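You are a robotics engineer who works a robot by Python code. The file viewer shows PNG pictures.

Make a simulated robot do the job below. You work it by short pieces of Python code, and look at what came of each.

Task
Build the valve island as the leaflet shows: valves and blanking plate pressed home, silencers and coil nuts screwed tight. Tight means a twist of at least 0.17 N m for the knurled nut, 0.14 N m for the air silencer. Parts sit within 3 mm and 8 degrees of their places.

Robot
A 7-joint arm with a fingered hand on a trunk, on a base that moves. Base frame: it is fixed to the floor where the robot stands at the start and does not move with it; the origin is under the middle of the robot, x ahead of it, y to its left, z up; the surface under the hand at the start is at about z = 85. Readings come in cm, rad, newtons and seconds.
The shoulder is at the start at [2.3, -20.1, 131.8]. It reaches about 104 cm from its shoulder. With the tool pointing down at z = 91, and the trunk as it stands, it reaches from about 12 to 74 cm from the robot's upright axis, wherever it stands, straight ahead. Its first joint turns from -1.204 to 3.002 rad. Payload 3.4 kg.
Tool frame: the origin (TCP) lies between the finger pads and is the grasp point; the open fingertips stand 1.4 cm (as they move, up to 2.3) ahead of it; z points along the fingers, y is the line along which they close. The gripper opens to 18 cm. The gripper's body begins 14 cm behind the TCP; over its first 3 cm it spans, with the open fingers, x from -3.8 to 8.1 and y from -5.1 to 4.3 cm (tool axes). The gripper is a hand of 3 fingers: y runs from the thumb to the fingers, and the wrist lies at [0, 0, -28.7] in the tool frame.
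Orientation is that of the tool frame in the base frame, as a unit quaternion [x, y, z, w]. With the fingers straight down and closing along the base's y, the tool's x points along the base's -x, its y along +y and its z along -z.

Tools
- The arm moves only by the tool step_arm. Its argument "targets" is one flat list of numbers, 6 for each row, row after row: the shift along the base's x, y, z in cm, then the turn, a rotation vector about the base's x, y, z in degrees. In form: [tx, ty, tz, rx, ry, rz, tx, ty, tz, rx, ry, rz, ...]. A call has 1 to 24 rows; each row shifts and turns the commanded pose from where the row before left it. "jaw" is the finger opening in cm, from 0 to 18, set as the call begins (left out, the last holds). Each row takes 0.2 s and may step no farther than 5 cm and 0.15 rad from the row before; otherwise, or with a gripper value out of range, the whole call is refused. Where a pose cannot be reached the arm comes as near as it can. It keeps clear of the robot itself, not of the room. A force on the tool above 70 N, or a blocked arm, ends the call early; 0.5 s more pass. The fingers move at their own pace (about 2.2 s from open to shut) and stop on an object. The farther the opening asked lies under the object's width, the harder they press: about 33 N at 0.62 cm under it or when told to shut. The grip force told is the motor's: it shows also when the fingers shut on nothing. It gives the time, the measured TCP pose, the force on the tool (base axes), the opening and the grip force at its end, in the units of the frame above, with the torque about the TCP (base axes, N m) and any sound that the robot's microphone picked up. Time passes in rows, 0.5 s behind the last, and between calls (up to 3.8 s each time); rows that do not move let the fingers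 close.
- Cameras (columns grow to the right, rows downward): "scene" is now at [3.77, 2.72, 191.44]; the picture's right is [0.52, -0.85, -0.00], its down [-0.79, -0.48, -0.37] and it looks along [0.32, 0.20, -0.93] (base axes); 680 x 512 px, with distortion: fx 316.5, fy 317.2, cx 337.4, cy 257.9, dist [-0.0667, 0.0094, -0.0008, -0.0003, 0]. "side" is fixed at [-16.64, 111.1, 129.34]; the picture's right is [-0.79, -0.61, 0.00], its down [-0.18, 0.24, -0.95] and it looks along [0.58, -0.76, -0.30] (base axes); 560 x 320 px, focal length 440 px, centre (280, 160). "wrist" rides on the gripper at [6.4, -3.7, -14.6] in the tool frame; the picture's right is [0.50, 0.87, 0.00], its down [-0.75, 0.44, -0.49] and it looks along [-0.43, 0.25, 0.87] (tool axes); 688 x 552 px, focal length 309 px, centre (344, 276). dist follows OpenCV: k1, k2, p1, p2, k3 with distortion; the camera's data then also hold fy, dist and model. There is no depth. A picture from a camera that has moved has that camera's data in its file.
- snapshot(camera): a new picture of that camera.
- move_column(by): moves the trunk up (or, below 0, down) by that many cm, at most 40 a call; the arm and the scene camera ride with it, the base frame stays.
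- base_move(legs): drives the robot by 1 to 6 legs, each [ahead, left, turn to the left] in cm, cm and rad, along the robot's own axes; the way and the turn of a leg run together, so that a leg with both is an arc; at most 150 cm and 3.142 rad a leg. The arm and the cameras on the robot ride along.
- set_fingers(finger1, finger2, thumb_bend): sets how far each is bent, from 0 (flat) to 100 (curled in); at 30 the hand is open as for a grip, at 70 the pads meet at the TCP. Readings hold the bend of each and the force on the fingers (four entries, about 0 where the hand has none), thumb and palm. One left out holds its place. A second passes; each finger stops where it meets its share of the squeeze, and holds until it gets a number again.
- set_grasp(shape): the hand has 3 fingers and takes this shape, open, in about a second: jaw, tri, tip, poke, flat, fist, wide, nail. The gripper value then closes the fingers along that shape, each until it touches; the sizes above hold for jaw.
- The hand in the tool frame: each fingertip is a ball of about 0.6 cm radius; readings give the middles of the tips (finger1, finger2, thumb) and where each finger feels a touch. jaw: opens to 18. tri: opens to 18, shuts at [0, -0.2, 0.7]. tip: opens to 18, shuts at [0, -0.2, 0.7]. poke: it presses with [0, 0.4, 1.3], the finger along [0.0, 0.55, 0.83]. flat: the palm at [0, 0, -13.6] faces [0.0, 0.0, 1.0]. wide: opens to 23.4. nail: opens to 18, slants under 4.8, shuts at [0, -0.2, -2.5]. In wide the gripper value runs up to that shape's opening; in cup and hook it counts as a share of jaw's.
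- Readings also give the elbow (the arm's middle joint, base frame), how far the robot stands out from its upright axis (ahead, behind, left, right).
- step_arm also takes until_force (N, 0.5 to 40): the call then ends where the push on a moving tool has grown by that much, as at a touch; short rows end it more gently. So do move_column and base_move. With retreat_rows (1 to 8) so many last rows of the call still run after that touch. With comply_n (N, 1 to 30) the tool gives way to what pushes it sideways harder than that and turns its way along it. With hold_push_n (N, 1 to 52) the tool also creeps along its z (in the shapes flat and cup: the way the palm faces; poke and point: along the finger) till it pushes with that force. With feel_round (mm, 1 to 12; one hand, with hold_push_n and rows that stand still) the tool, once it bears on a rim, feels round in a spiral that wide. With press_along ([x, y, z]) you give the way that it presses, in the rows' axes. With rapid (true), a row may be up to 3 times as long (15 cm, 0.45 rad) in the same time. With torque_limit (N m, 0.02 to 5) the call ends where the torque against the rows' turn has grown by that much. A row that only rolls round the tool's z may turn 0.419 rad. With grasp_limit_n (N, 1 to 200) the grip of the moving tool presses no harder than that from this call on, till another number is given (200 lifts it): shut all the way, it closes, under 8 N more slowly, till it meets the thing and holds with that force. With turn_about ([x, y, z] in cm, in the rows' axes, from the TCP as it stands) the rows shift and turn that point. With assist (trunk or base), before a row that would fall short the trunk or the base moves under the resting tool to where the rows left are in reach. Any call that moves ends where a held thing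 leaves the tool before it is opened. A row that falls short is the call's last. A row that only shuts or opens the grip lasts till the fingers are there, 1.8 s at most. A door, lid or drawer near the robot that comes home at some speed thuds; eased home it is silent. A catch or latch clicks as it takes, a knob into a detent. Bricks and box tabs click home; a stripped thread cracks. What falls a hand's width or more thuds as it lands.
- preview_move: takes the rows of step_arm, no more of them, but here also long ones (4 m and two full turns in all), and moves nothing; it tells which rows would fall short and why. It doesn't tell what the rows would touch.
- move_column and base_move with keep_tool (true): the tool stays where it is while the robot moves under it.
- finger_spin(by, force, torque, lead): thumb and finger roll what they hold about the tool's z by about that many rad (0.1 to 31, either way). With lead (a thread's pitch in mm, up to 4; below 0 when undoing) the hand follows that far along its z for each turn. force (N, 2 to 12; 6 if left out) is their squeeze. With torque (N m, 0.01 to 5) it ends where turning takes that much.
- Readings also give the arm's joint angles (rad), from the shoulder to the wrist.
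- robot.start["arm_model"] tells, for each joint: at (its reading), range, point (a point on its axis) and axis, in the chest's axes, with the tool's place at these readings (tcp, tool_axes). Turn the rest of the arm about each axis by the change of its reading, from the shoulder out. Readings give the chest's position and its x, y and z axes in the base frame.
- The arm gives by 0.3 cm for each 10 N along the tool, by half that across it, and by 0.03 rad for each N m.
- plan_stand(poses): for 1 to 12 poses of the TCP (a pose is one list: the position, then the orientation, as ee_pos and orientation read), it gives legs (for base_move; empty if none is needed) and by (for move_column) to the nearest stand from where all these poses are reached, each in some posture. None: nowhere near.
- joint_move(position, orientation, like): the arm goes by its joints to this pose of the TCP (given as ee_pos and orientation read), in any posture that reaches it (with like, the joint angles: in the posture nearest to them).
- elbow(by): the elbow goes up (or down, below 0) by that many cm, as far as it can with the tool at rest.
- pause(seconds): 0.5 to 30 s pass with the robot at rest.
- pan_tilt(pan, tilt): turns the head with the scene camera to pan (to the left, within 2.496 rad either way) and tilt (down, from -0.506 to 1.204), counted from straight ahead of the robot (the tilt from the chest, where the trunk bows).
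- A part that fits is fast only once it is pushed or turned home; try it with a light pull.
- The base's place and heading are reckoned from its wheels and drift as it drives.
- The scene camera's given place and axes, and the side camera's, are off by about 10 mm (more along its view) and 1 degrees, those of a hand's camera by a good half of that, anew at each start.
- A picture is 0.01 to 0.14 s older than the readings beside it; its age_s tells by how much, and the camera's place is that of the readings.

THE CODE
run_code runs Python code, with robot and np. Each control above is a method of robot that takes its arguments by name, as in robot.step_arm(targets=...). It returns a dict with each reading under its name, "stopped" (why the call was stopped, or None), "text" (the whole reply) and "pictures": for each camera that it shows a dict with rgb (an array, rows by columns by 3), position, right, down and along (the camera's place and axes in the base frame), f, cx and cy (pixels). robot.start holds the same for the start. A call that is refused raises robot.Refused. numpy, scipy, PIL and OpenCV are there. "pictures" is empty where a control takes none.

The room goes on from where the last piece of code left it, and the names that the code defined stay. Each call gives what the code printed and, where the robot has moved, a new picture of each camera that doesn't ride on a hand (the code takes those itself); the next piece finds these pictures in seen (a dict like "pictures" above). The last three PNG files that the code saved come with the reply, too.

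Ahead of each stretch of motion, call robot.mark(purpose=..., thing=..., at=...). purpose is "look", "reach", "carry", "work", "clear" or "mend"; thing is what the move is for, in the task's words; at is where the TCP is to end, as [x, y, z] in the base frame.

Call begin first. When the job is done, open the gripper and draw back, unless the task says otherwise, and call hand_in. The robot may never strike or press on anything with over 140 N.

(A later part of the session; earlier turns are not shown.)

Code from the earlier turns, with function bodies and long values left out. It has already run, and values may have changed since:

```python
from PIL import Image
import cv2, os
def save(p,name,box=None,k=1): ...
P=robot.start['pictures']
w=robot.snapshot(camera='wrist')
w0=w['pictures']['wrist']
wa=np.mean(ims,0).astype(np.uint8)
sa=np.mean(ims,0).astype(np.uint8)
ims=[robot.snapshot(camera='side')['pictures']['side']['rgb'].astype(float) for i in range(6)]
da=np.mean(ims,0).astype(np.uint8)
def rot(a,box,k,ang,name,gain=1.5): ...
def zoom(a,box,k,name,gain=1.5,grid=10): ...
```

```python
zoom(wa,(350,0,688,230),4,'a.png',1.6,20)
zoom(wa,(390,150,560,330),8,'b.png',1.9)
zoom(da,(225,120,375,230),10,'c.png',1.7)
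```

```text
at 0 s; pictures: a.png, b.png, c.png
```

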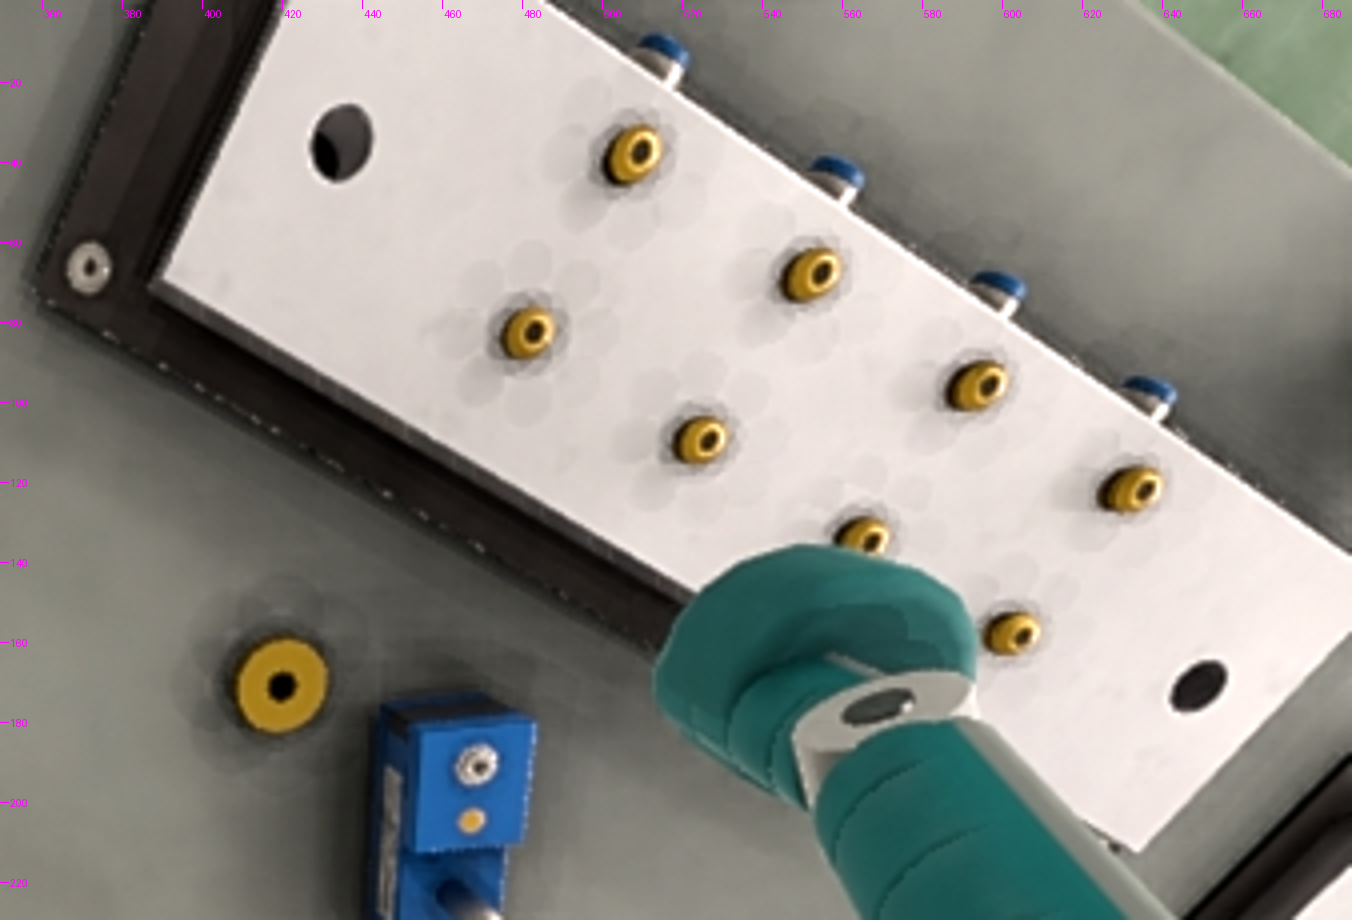

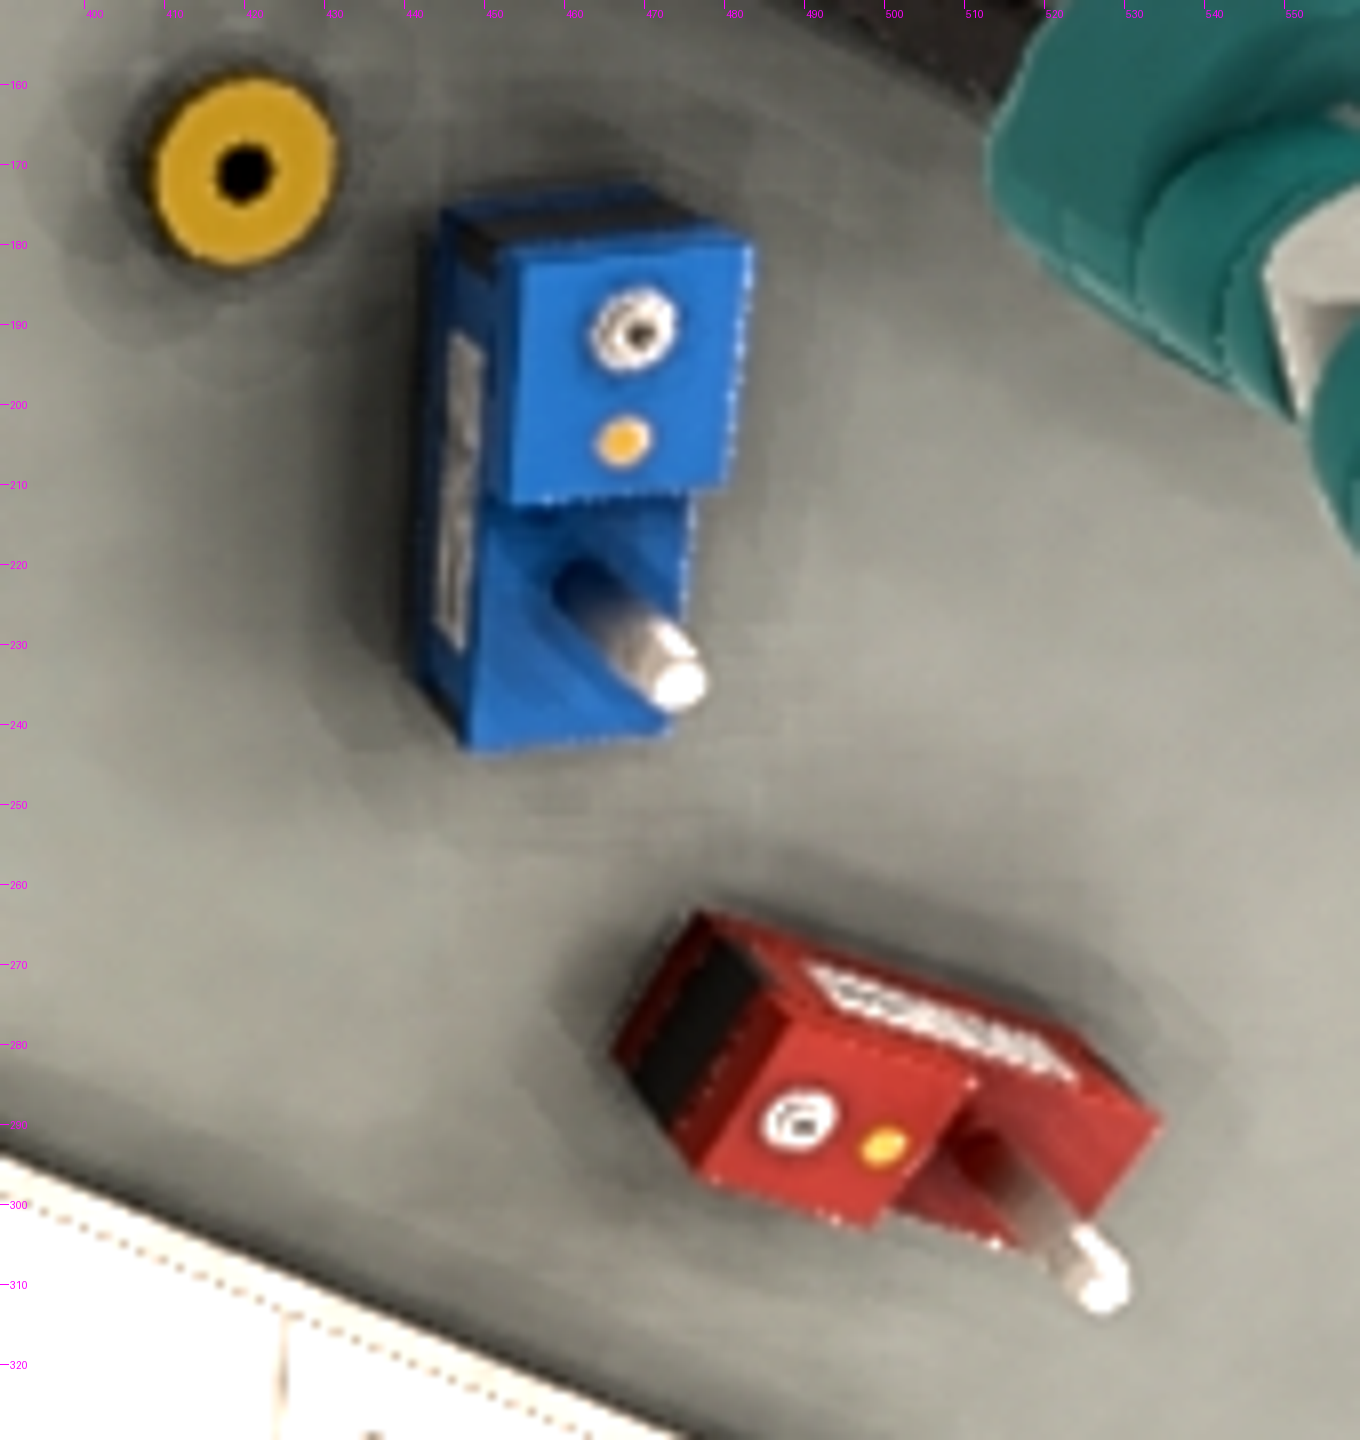

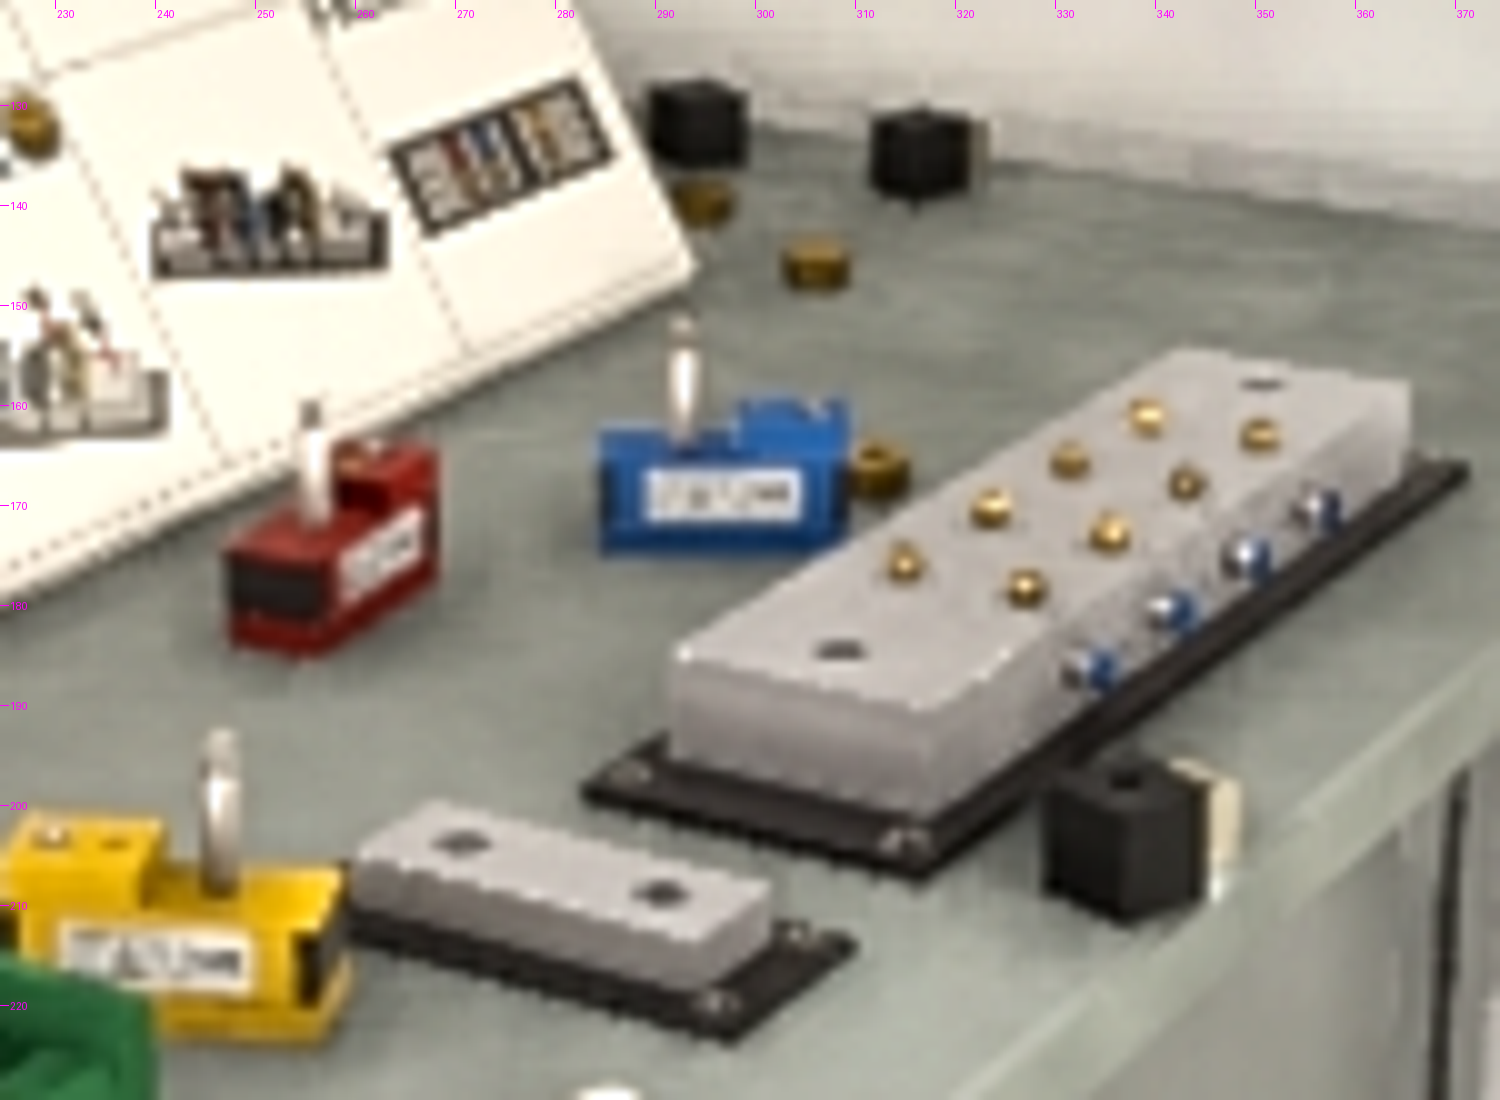

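```python
lib=r'''
import numpy as np, cv2
from PIL import Image, ImageDraw
from scipy.spatial.transform import Rotation as Rot
from scipy.optimize import least_squares
np.set_printoptions(precision=3,suppress=True,linewidth=160)
V={}; OBS=[]; CORR={'wrist':np.zeros(6),'scene':np.zeros(6),'side':np.zeros(6)}; PT={}
def addview(name,cam,p,rgb=None,rd=None):
    d=dict(p); d['cam']=cam
    if rgb is not None: d['rgb']=rgb
    R=np.array([p['right'],p['down'],p['along']],float).T
    U,_,Wt=np.linalg.svd(R); d['R']=U@Wt; d['t']=np.array(p['position'],float); d['rd']=rd
    V[name]=d; return d
def campose(v,corr=None):
    v=V[v] if isinstance(v,str) else v
    c=(corr or CORR)[v['cam']]
    R=v['R']@Rot.from_rotvec(c[3:]).as_matrix(); t=v['t']+v['R']@c[:3]
    return R,t
def proj(v,X,corr=None):
    v=V[v] if isinstance(v,str) else v
    R,t=campose(v,corr); q=(np.asarray(X,float)-t)@R
    x=q[...,0]/q[...,2]; y=q[...,1]/q[...,2]
    if 'dist' in v:
        k1,k2,p1,p2,k3=v['dist']; r2=x*x+y*y; s=1+k1*r2+k2*r2*r2+k3*r2**3
        x,y=x*s+2*p1*x*y+p2*(r2+2*x*x), y*s+p1*(r2+2*y*y)+2*p2*x*y
    return np.stack([v['f']*x+v['cx']-.5, v.get('fy',v['f'])*y+v['cy']-.5],-1)
def ray(v,uv):
    v=V[v] if isinstance(v,str) else v
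    R,t=campose(v)
    K=np.array([[v['f'],0,v['cx']-.5],[0,v.get('fy',v['f']),v['cy']-.5],[0,0,1]])
    xy=cv2.undistortPoints(np.array([[uv]],float),K,np.array(v.get('dist',np.zeros(5)),float))[0,0]
    d=R@np.array([xy[0],xy[1],1]); return t,d/np.linalg.norm(d)
def onz(v,uv,z):
    t,d=ray(v,uv); return t+d*(z-t[2])/d[2]
def tri(obs):
    A=np.zeros((3,3)); b=np.zeros(3)
    for v,uv in obs:
        t,d=ray(v,uv); M=np.eye(3)-np.outer(d,d); A+=M; b+=M@t
    return np.linalg.solve(A,b)
def zpx(box,k,X,Y): return np.array([box[0]+X/k-.5, box[1]+Y/k-.5])
def addobs(v,box,k,d,sig=0.5):
    for n,(X,Y) in d.items(): OBS.append((v,n,zpx(box,k,X,Y),sig))
'''
open('lib.py','w').write(lib); exec(lib)
addview('w0','wrist',w0,wa,robot.start); addview('s0','scene',P['scene'],sa); addview('d0','side',P['side'],da)
addobs('w0',(350,0),4,dict(hR=(342,143),s4f=(640,152),s4b=(535,332),s3f=(822,272),s3b=(708,440),s2f=(989,385),s2b=(871,541),s1f=(1146,489),s1b=(1023,634),hL=(1199,686),BR=(90,267)),.3)
addobs('w0',(390,150),8,dict(nut1=(244,172),bscrew=(641,333),bled=(622,442),bstem=(679,686),rscrew=(803,1125),rled=(883,1146),rstem=(1102,1290)),.3)
addobs('w0',(0,0),2,dict(nut2=(451,398),nut3=(335,476),coil2=(190,351)),.5)
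addobs('s0',(315,210),8,dict(hL=(244,428),hR=(798,685),s1b=(372,457),s1f=(338,524),s2b=(477,503),s2f=(443,574),s3b=(582,552),s3f=(549,623),s4b=(688,601),s4f=(655,674),BL=(207,347),FL=(128,492),BR=(897,663),nut1=(756,450),nut2=(1233,397),nut3=(1388,303),bscrew=(660,392),bled=(656,363),bstem=(655,290),rscrew=(540,148),rled=(509,138),rstem=(462,98),coil1=(96,586)))
addobs('s0',(195,165),9,dict(hofar=(1137,708),honear=(1072,819),yscrew=(1003,497),ystem=(990,548),kscrew=(985,228),silA=(376,163)))
addobs('d0',(225,120),10,dict(hL=(840,650),hR=(1263,384),s1b=(904,560),s1f=(1026,583),s2b=(991,503),s2f=(1110,529),s3b=(1069,456),s3f=(1186,478),s4b=(1147,411),s4f=(1261,430),BL=(628,770),FL=(905,840),nut1=(876,456),nut2=(817,250),bstem=(683,316),rstem=(312,402),ystem=(221,733),yscrew=(52,833),hofar=(463,843),honear=(661,892),coil1=(1126,779),bscrew=(815,405),rscrew=(373,447),coil2=(920,115)))
addobs('d0',(40,190),5,dict(kscrew=(617,120),silA=(320,327)))
lib2=r'''
PRI=[]  # (name, axis, value, sigma)
SAME=[]
def BA(verbose=True):
    names=sorted({n for _,n,_,_ in OBS if sum(1 for o in OBS if o[1]==n)>=2})
    X0=np.array([tri([(o[0],o[2]) for o in OBS if o[1]==n]) for n in names])
    cams=['wrist','scene','side']; idx={n:i for i,n in enumerate(names)}
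    byv={}
    for v,n,uv,s in OBS:
        if n in idx: byv.setdefault(v,[]).append((idx[n],uv,s))
    byv={v:(np.array([a[0] for a in L]),np.array([a[1] for a in L]),np.array([a[2] for a in L])) for v,L in byv.items()}
    def f(x):
        c={k:x[6*i:6*i+6] for i,k in enumerate(cams)}; X=x[18:].reshape(-1,3); r=[]
        for v,(ii,uv,s) in byv.items(): r.append(((proj(v,X[ii],c)-uv)/s[:,None]).ravel())
        r.append(c['wrist']/[.35,.35,.5,.006,.006,.006]); r.append(c['scene']/[.7,.7,1.2,.012,.012,.012]); r.append(c['side']/[.7,.7,1.2,.012,.012,.012])
        r.append([(X[idx[n],a]-val)/s for n,a,val,s in PRI if n in idx])
        for L in SAME:
            z=np.array([X[idx[n],2] for n in L if n in idx]); r.append((z-z.mean())/.02)
        return np.concatenate(r)
    s=least_squares(f,np.r_[np.concatenate([CORR[k] for k in cams]),X0.ravel()],loss='soft_l1',f_scale=2,x_scale='jac')
    for i,k in enumerate(cams): CORR[k]=s.x[6*i:6*i+6]
    X=s.x[18:].reshape(-1,3)
    C=np.sqrt(np.diag(np.linalg.inv(s.jac.T@s.jac)))
    for n in names: PT[n]=X[idx[n]]
    if verbose:
        print(CORR,'\nsd wrist',C[:6])
        for n in names: print(n,PT[n],C[18:].reshape(-1,3)[idx[n]].round(2),[(o[0],round(float(np.linalg.norm(proj(o[0],PT[n])-o[2])),1)) for o in OBS if o[1]==n])
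'''
exec(lib2)
SAME.append(['s%d%s'%(i,c) for i in (1,2,3,4) for c in 'fb']); SAME.append(['hL','hR']); SAME.append(['BL','FL','BR']); SAME.append(['nut1','nut2','nut3']); SAME.append(['bstem','rstem','ystem'])
BA()
```

```text
{'wrist': array([ 0.048, -0.249,  0.104,  0.002, -0.003, -0.006]), 'scene': array([ 0.064, -0.628, -0.971,  0.029,  0.001, -0.004]), 'side': array([-0.282, -0.187,  0.369, -0.005,  0.   ,  0.006])} 
sd wrist [0.338 0.353 0.425 0.005 0.005 0.004]
BL [45.757 27.117 85.816] [0.43 0.43 0.52] [('s0', 0.1), ('d0', 0.2)]
BR [48.618 -6.777 85.815] [0.42 0.38 0.52] [('w0', 0.0), ('s0', 0.1)]
FL [37.737 26.479 85.814] [0.42 0.42 0.52] [('s0', 0.1), ('d0', 0.1)]
bled [54.266  8.818 89.158] [0.41 0.39 0.59] [('w0', 0.0), ('s0', 0.0)]
bscrew [53.016  7.982 89.301] [0.4  0.37 0.53] [('w0', 0.0), ('s0', 0.1), ('d0', 0.0)]
bstem [56.22  10.287 91.879] [0.4  0.36 0.5 ] [('w0', 0.0), ('s0', 0.4), ('d0', 0.5)]
coil1 [32.56  24.801 88.144] [0.42 0.41 0.51] [('s0', 0.0), ('d0', 0.0)]
coil2 [ 71.976 -27.254  88.129] [0.6  0.58 0.68] [('w0', 0.0), ('d0', 0.2)]
hL [42.049 22.938 88.679] [0.4  0.4  0.51] [('w0', 0.1), ('s0', 0.3), ('d0', 0.2)]
hR [44.322 -3.343 88.679] [0.4  0.36 0.51] [('w0', 0.0), ('s0', 0.2), ('d0', 0.2)]
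hofar [44.825 35.101 86.887] [0.44 0.46 0.53] [('s0', 0.2), ('d0', 0.1)]
honear [39.254 34.651 86.934] [0.43 0.45 0.52] [('s0', 0.1), ('d0', 0.0)]
kscrew [61.516 53.959 86.698] [0.51 0.57 0.58] [('s0', 0.0), ('d0', 0.0)]
nut1 [54.145  3.125 86.251] [0.42 0.37 0.56] [('w0', 0.0), ('s0', 0.2), ('d0', 0.5)]
nut2 [ 68.154 -14.671  86.252] [0.5  0.43 0.57] [('w0', 0.1), ('s0', 0.1), ('d0', 0.3)]
nut3 [ 76.525 -19.269  86.252] [0.58 0.47 0.57] [('w0', 0.1), ('s0', 0.2)]
rled [60.801 19.891 89.22 ] [0.43 0.45 0.58] [('w0', 0.0), ('s0', 0.1)]
rscrew [61.151 18.544 89.207] [0.42 0.4  0.53] [('w0', 0.0), ('s0', 0.3), ('d0', 0.3)]
rstem [60.35  22.318 91.874] [0.42 0.41 0.5 ] [('w0', 0.1), ('s0', 0.6), ('d0', 0.6)]
s1b [43.663 17.462 89.265] [0.4  0.38 0.51] [('w0', 0.0), ('s0', 0.2), ('d0', 0.3)]
s1f [40.069 17.168 89.267] [0.4  0.37 0.51] [('w0', 0.0), ('s0', 0.3), ('d0', 0.1)]
s2b [44.118 12.463 89.268] [0.4  0.36 0.51] [('w0', 0.0), ('s0', 0.2), ('d0', 0.2)]
s2f [40.524 12.15  89.266] [0.4  0.36 0.51] [('w0', 0.0), ('s0', 0.2), ('d0', 0.1)]
s3b [44.554  7.447 89.266] [0.4  0.35 0.51] [('w0', 0.0), ('s0', 0.0), ('d0', 0.2)]
s3f [40.946  7.151 89.266] [0.4  0.35 0.51] [('w0', 0.0), ('s0', 0.1), ('d0', 0.1)]
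s4b [44.971  2.474 89.265] [0.4  0.35 0.51] [('w0', 0.0), ('s0', 0.0), ('d0', 0.1)]
s4f [41.408  2.142 89.265] [0.4  0.35 0.51] [('w0', 0.0), ('s0', 0.3), ('d0', 0.2)]
silA [48.112 76.641 91.125] [0.53 0.69 0.55] [('s0', 0.0), ('d0', 0.0)]
yscrew [49.287 44.49  89.247] [0.45 0.5  0.53] [('s0', 0.0), ('d0', 0.0)]
ystem [45.841 42.493 91.878] [0.43 0.48 0.5 ] [('s0', 0.2), ('d0', 0.1)]
at 0 s; pictures: none, as the robot has not moved
```

```python
zoom(da,(262,0,362,110),10,'a.png',1.7)
zoom(wa,(10,110,260,330),5,'b.png',1.8)
zoom(wa,(440,100,688,350),5,'c.png',1.8)
B=(390,150)
for n,pts,z in [('blue top',[(523,262),(752,240),(724,483),(508,503)],89.15),('blue low',[(470,752),(670,733)],88.2),('red top',[(790,1012),(977,1080),(872,1226),(700,1175)],89.15),('red low',[(1162,1122),(1072,1250)],88.2),('red bottom',[(700,908),(612,1052)],85.3)]:
    Q=np.array([onz('w0',zpx(B,8,*p),z) for p in pts]); print(n,Q,np.linalg.norm(Q-np.roll(Q,1,0),axis=1))
print(tri([('w0',zpx(B,8,470,752)),('d0',zpx((225,120),10,650,425))]),tri([('w0',zpx(B,8,670,733)),('d0',zpx((225,120),10,600,437))]))
print(tri([('w0',zpx(B,8,1162,1122)),('d0',zpx((225,120),10,322,570))]))
print(tri([('w0',zpx(B,8,700,908)),('d0',zpx((225,120),10,438,580))]))
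```

```text
blue top [[53.091  6.101 89.15 ]
 [51.374  8.482 89.15 ]
 [54.    10.403 89.15 ]
 [55.704  8.049 89.15 ]] [3.259 2.935 3.254 2.906]
blue low [[59.034 10.497 88.2  ]
 [57.304 12.846 88.2  ]] [2.917 2.917]
red top [[59.743 16.988 89.15 ]
 [59.185 20.332 89.15 ]
 [62.03  20.888 89.15 ]
 [62.686 17.843 89.15 ]] [3.064 3.39  2.898 3.114]
red low [[58.448 24.273 88.2  ]
 [60.982 24.903 88.2  ]] [2.611 2.611]
red bottom [[59.854 17.161 85.3  ]
 [62.725 17.766 85.3  ]] [2.934 2.934]
[58.394  9.941 88.439] [57.341 12.654 88.652]
[58.381 24.457 87.862]
[59.9   17.328 85.046]
at 0 s; pictures: a.png, b.png, c.png
```

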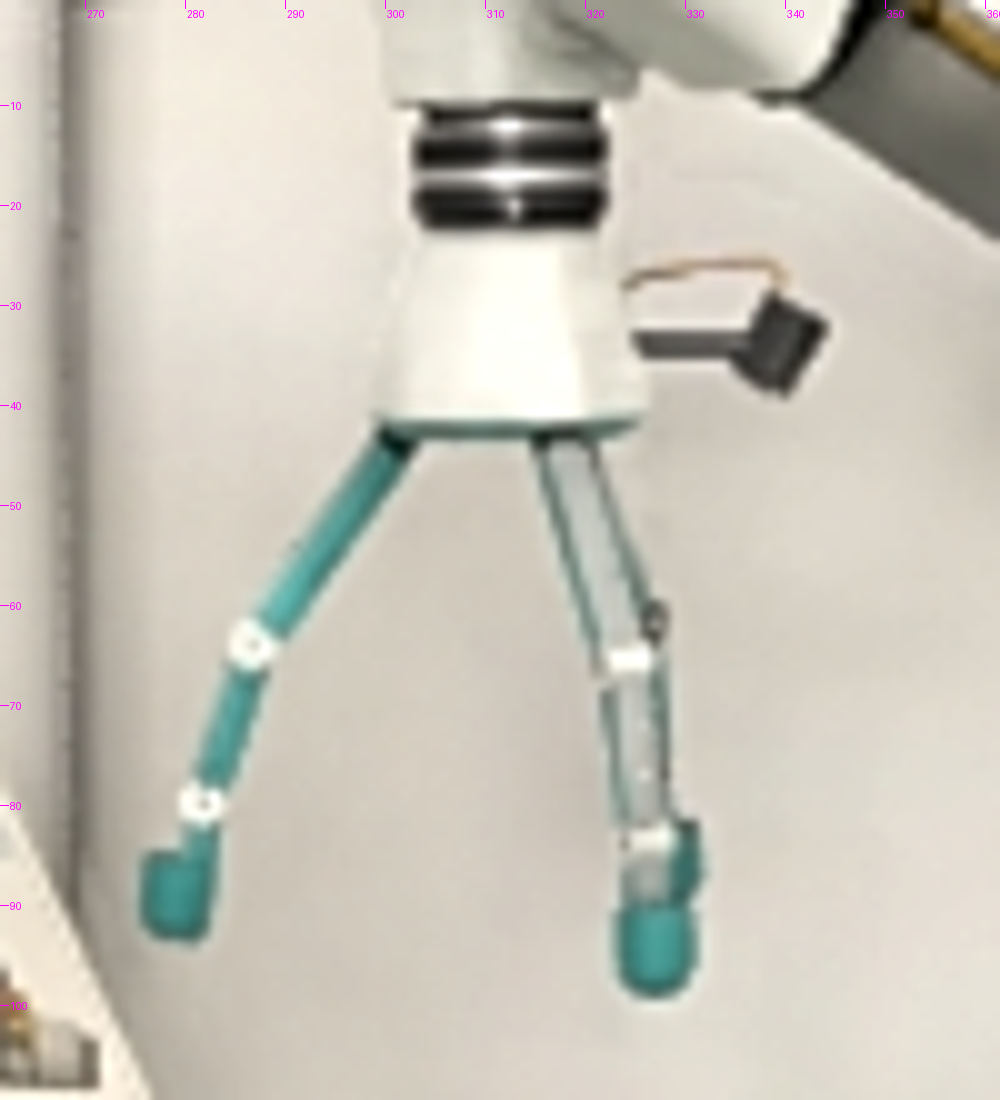

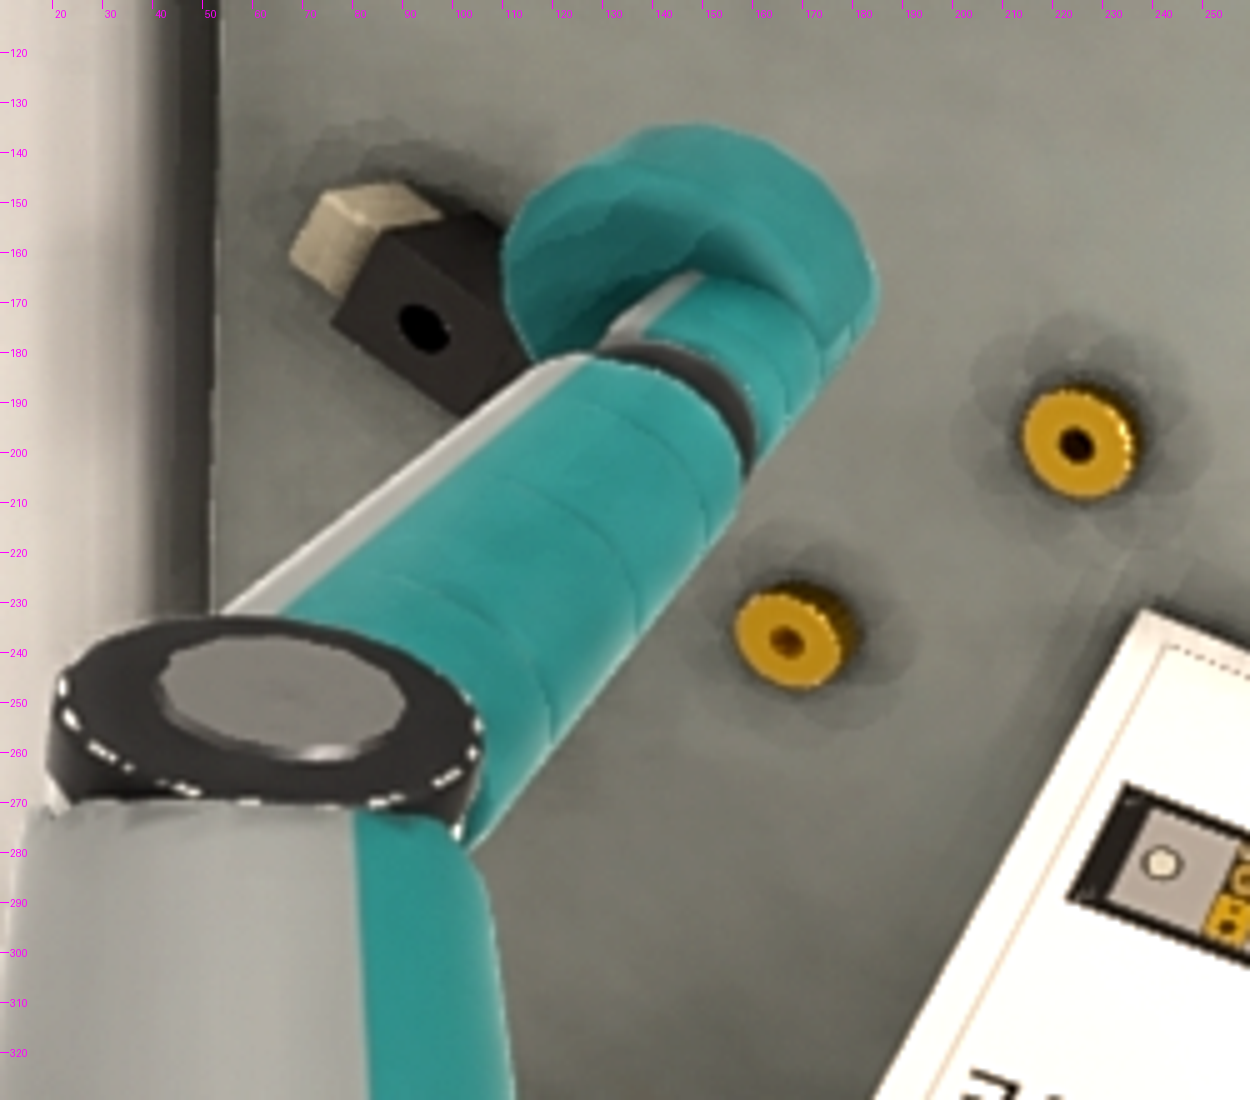

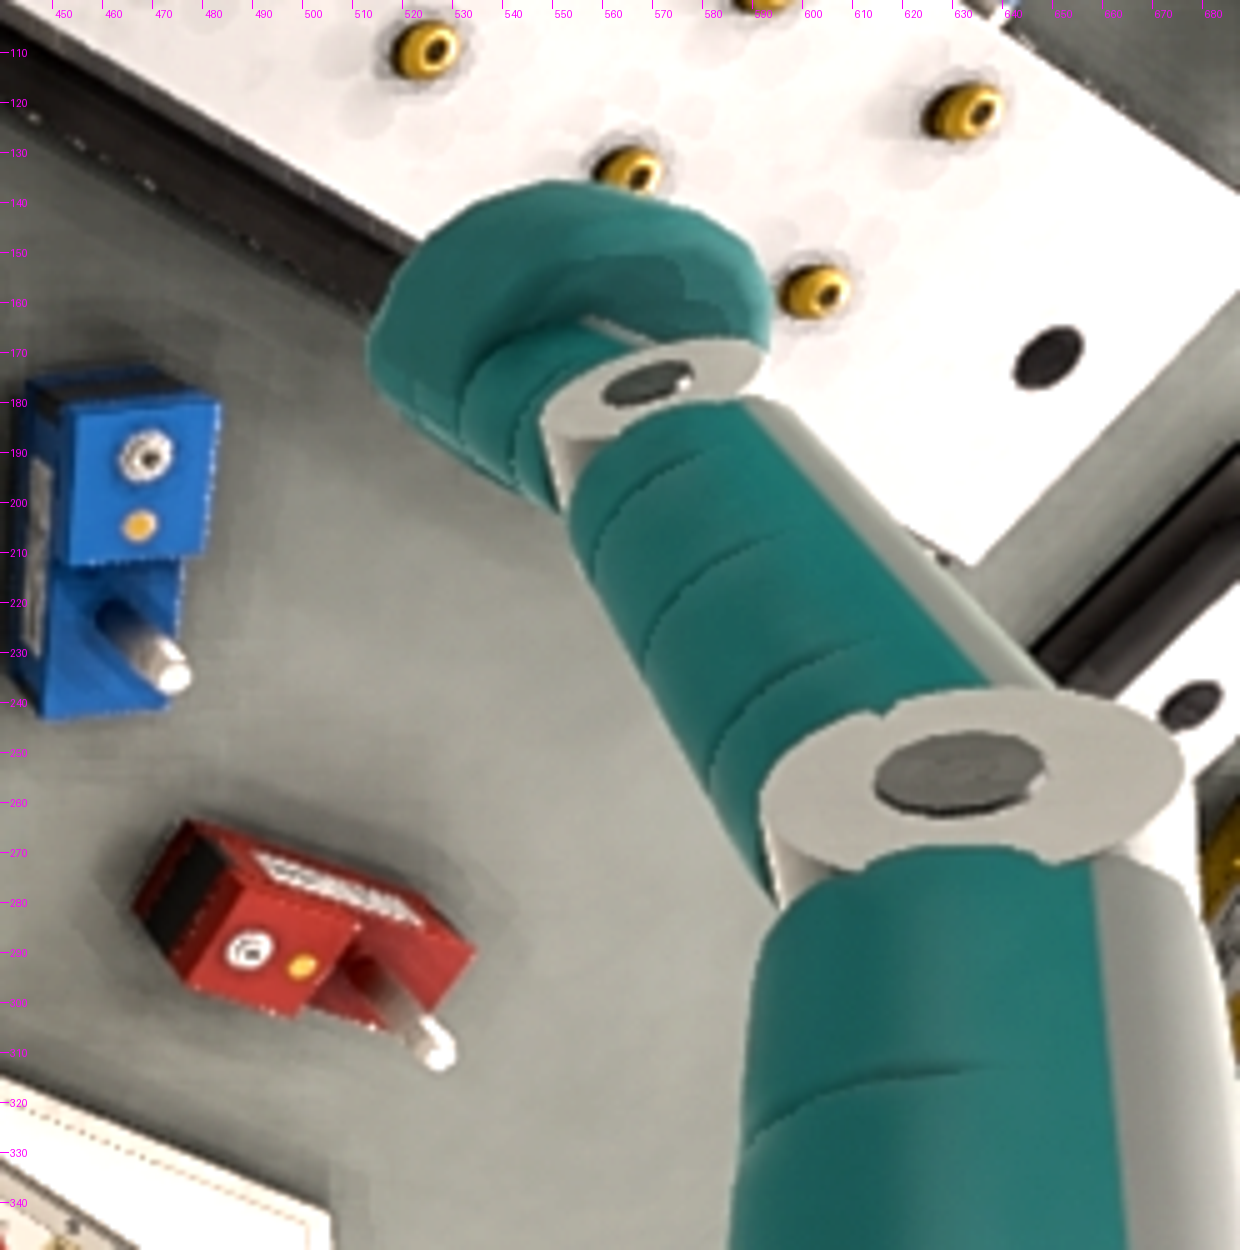

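```python
lib3=r'''
def ortho(v,x0,x1,y0,y1,z,k,name=None,gain=1.6,grid=5,marks=None):
    vv=V[v] if isinstance(v,str) else v
    H=int((x1-x0)*k); W=int((y1-y0)*k)
    xs=x1-(np.arange(H)+.5)/k; ys=y1-(np.arange(W)+.5)/k
    X=np.stack([np.repeat(xs[:,None],W,1),np.repeat(ys[None],H,0),np.full((H,W),z)],-1)
    uv=proj(vv,X).astype(np.float32)
    a=cv2.remap(vv['rgb'],uv[...,0],uv[...,1],cv2.INTER_CUBIC)
    im=Image.fromarray(np.clip(a*float(gain),0,255).astype(np.uint8)); d=ImageDraw.Draw(im)
    if grid:
        gx=np.arange(np.ceil(x0/grid)*grid,x1,grid); gy=np.arange(np.ceil(y0/grid)*grid,y1,grid)
        for x in gx:
            d.text((2,(x1-x)*k-5),'%g'%x,fill=(255,0,255))
            for y in gy:
                u,w=(y1-y)*k,(x1-x)*k; d.line([(u-2,w),(u+2,w)],fill=(255,0,255)); d.line([(u,w-2),(u,w+2)],fill=(255,0,255))
        for y in gy: d.text(((y1-y)*k-5,2),'%g'%y,fill=(255,0,255))
    for m in (marks or []):
        m=np.atleast_2d(m); q=[((y1-p[1])*k,(x1-p[0])*k) for p in m]
        if len(q)==1: d.ellipse([q[0][0]-3,q[0][1]-3,q[0][0]+3,q[0][1]+3],outline=(0,255,0))
        else: d.line(q,fill=(0,255,0))
    if name: im.save(name)
    return im
'''
exec(lib3)
ortho('s0',-20,110,-60,100,85.1,9,'a.png',grid=10)
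ortho('w0',30,95,-45,30,85.1,16,'b.png',grid=5)
print('tips in side',proj('d0',[[67.3,1.03,107.2],[50.67,1.08,107.1]]))
print('leaflet top', tri([('s0',zpx((260,110),5,640,115)),('d0',zpx((140,50),5,157,177))]))
print('leaflet bl', tri([('s0',zpx((260,110),5,521,483)),('d0',zpx((140,50),5,393,667))]))
print('leaflet br', tri([('s0',zpx((260,110),5,1028,697)),('d0',zpx((140,50),5,773,485))]))
print('wall floor line',[onz('s0',p,0) for p in [(443,355),(388,510)]])
print('coil3',onz('d0',zpx((225,120),10,700,85),88.1))
for n,p in dict(blank=[60,52,86.5],yellow=[47,43,88],silA=[48,76.6,90],coil3=[81,-26,87]).items():
    print(n,robot.plan_stand(poses=[p+[0,1,0,0]])['text'])
```

```text
tips in side [[281.509  92.047]
 [326.729  97.718]]
leaflet top [ 82.998  31.184 111.48 ]
leaflet bl [68.045 29.842 85.404]
leaflet br [ 71.751 -12.076  85.585]
wall floor line [array([ 54.47 , -39.578,   0.   ]), array([-30.551, -48.626,  -0.   ])]
coil3 [ 81.718 -26.317  88.1  ]
blank legs: [[22.5, 22.5, 0.0]]
by: -10.0
yellow legs: [[15.0, 15.0, 0.0]]
by: 0.0
silA legs: [[15.0, 45.0, 0.0]]
by: -10.0
coil3 legs: [[22.5, 0.0, 0.0]]
by: 0.0
at 0 s; pictures: scene, side, a.png, b.png
```

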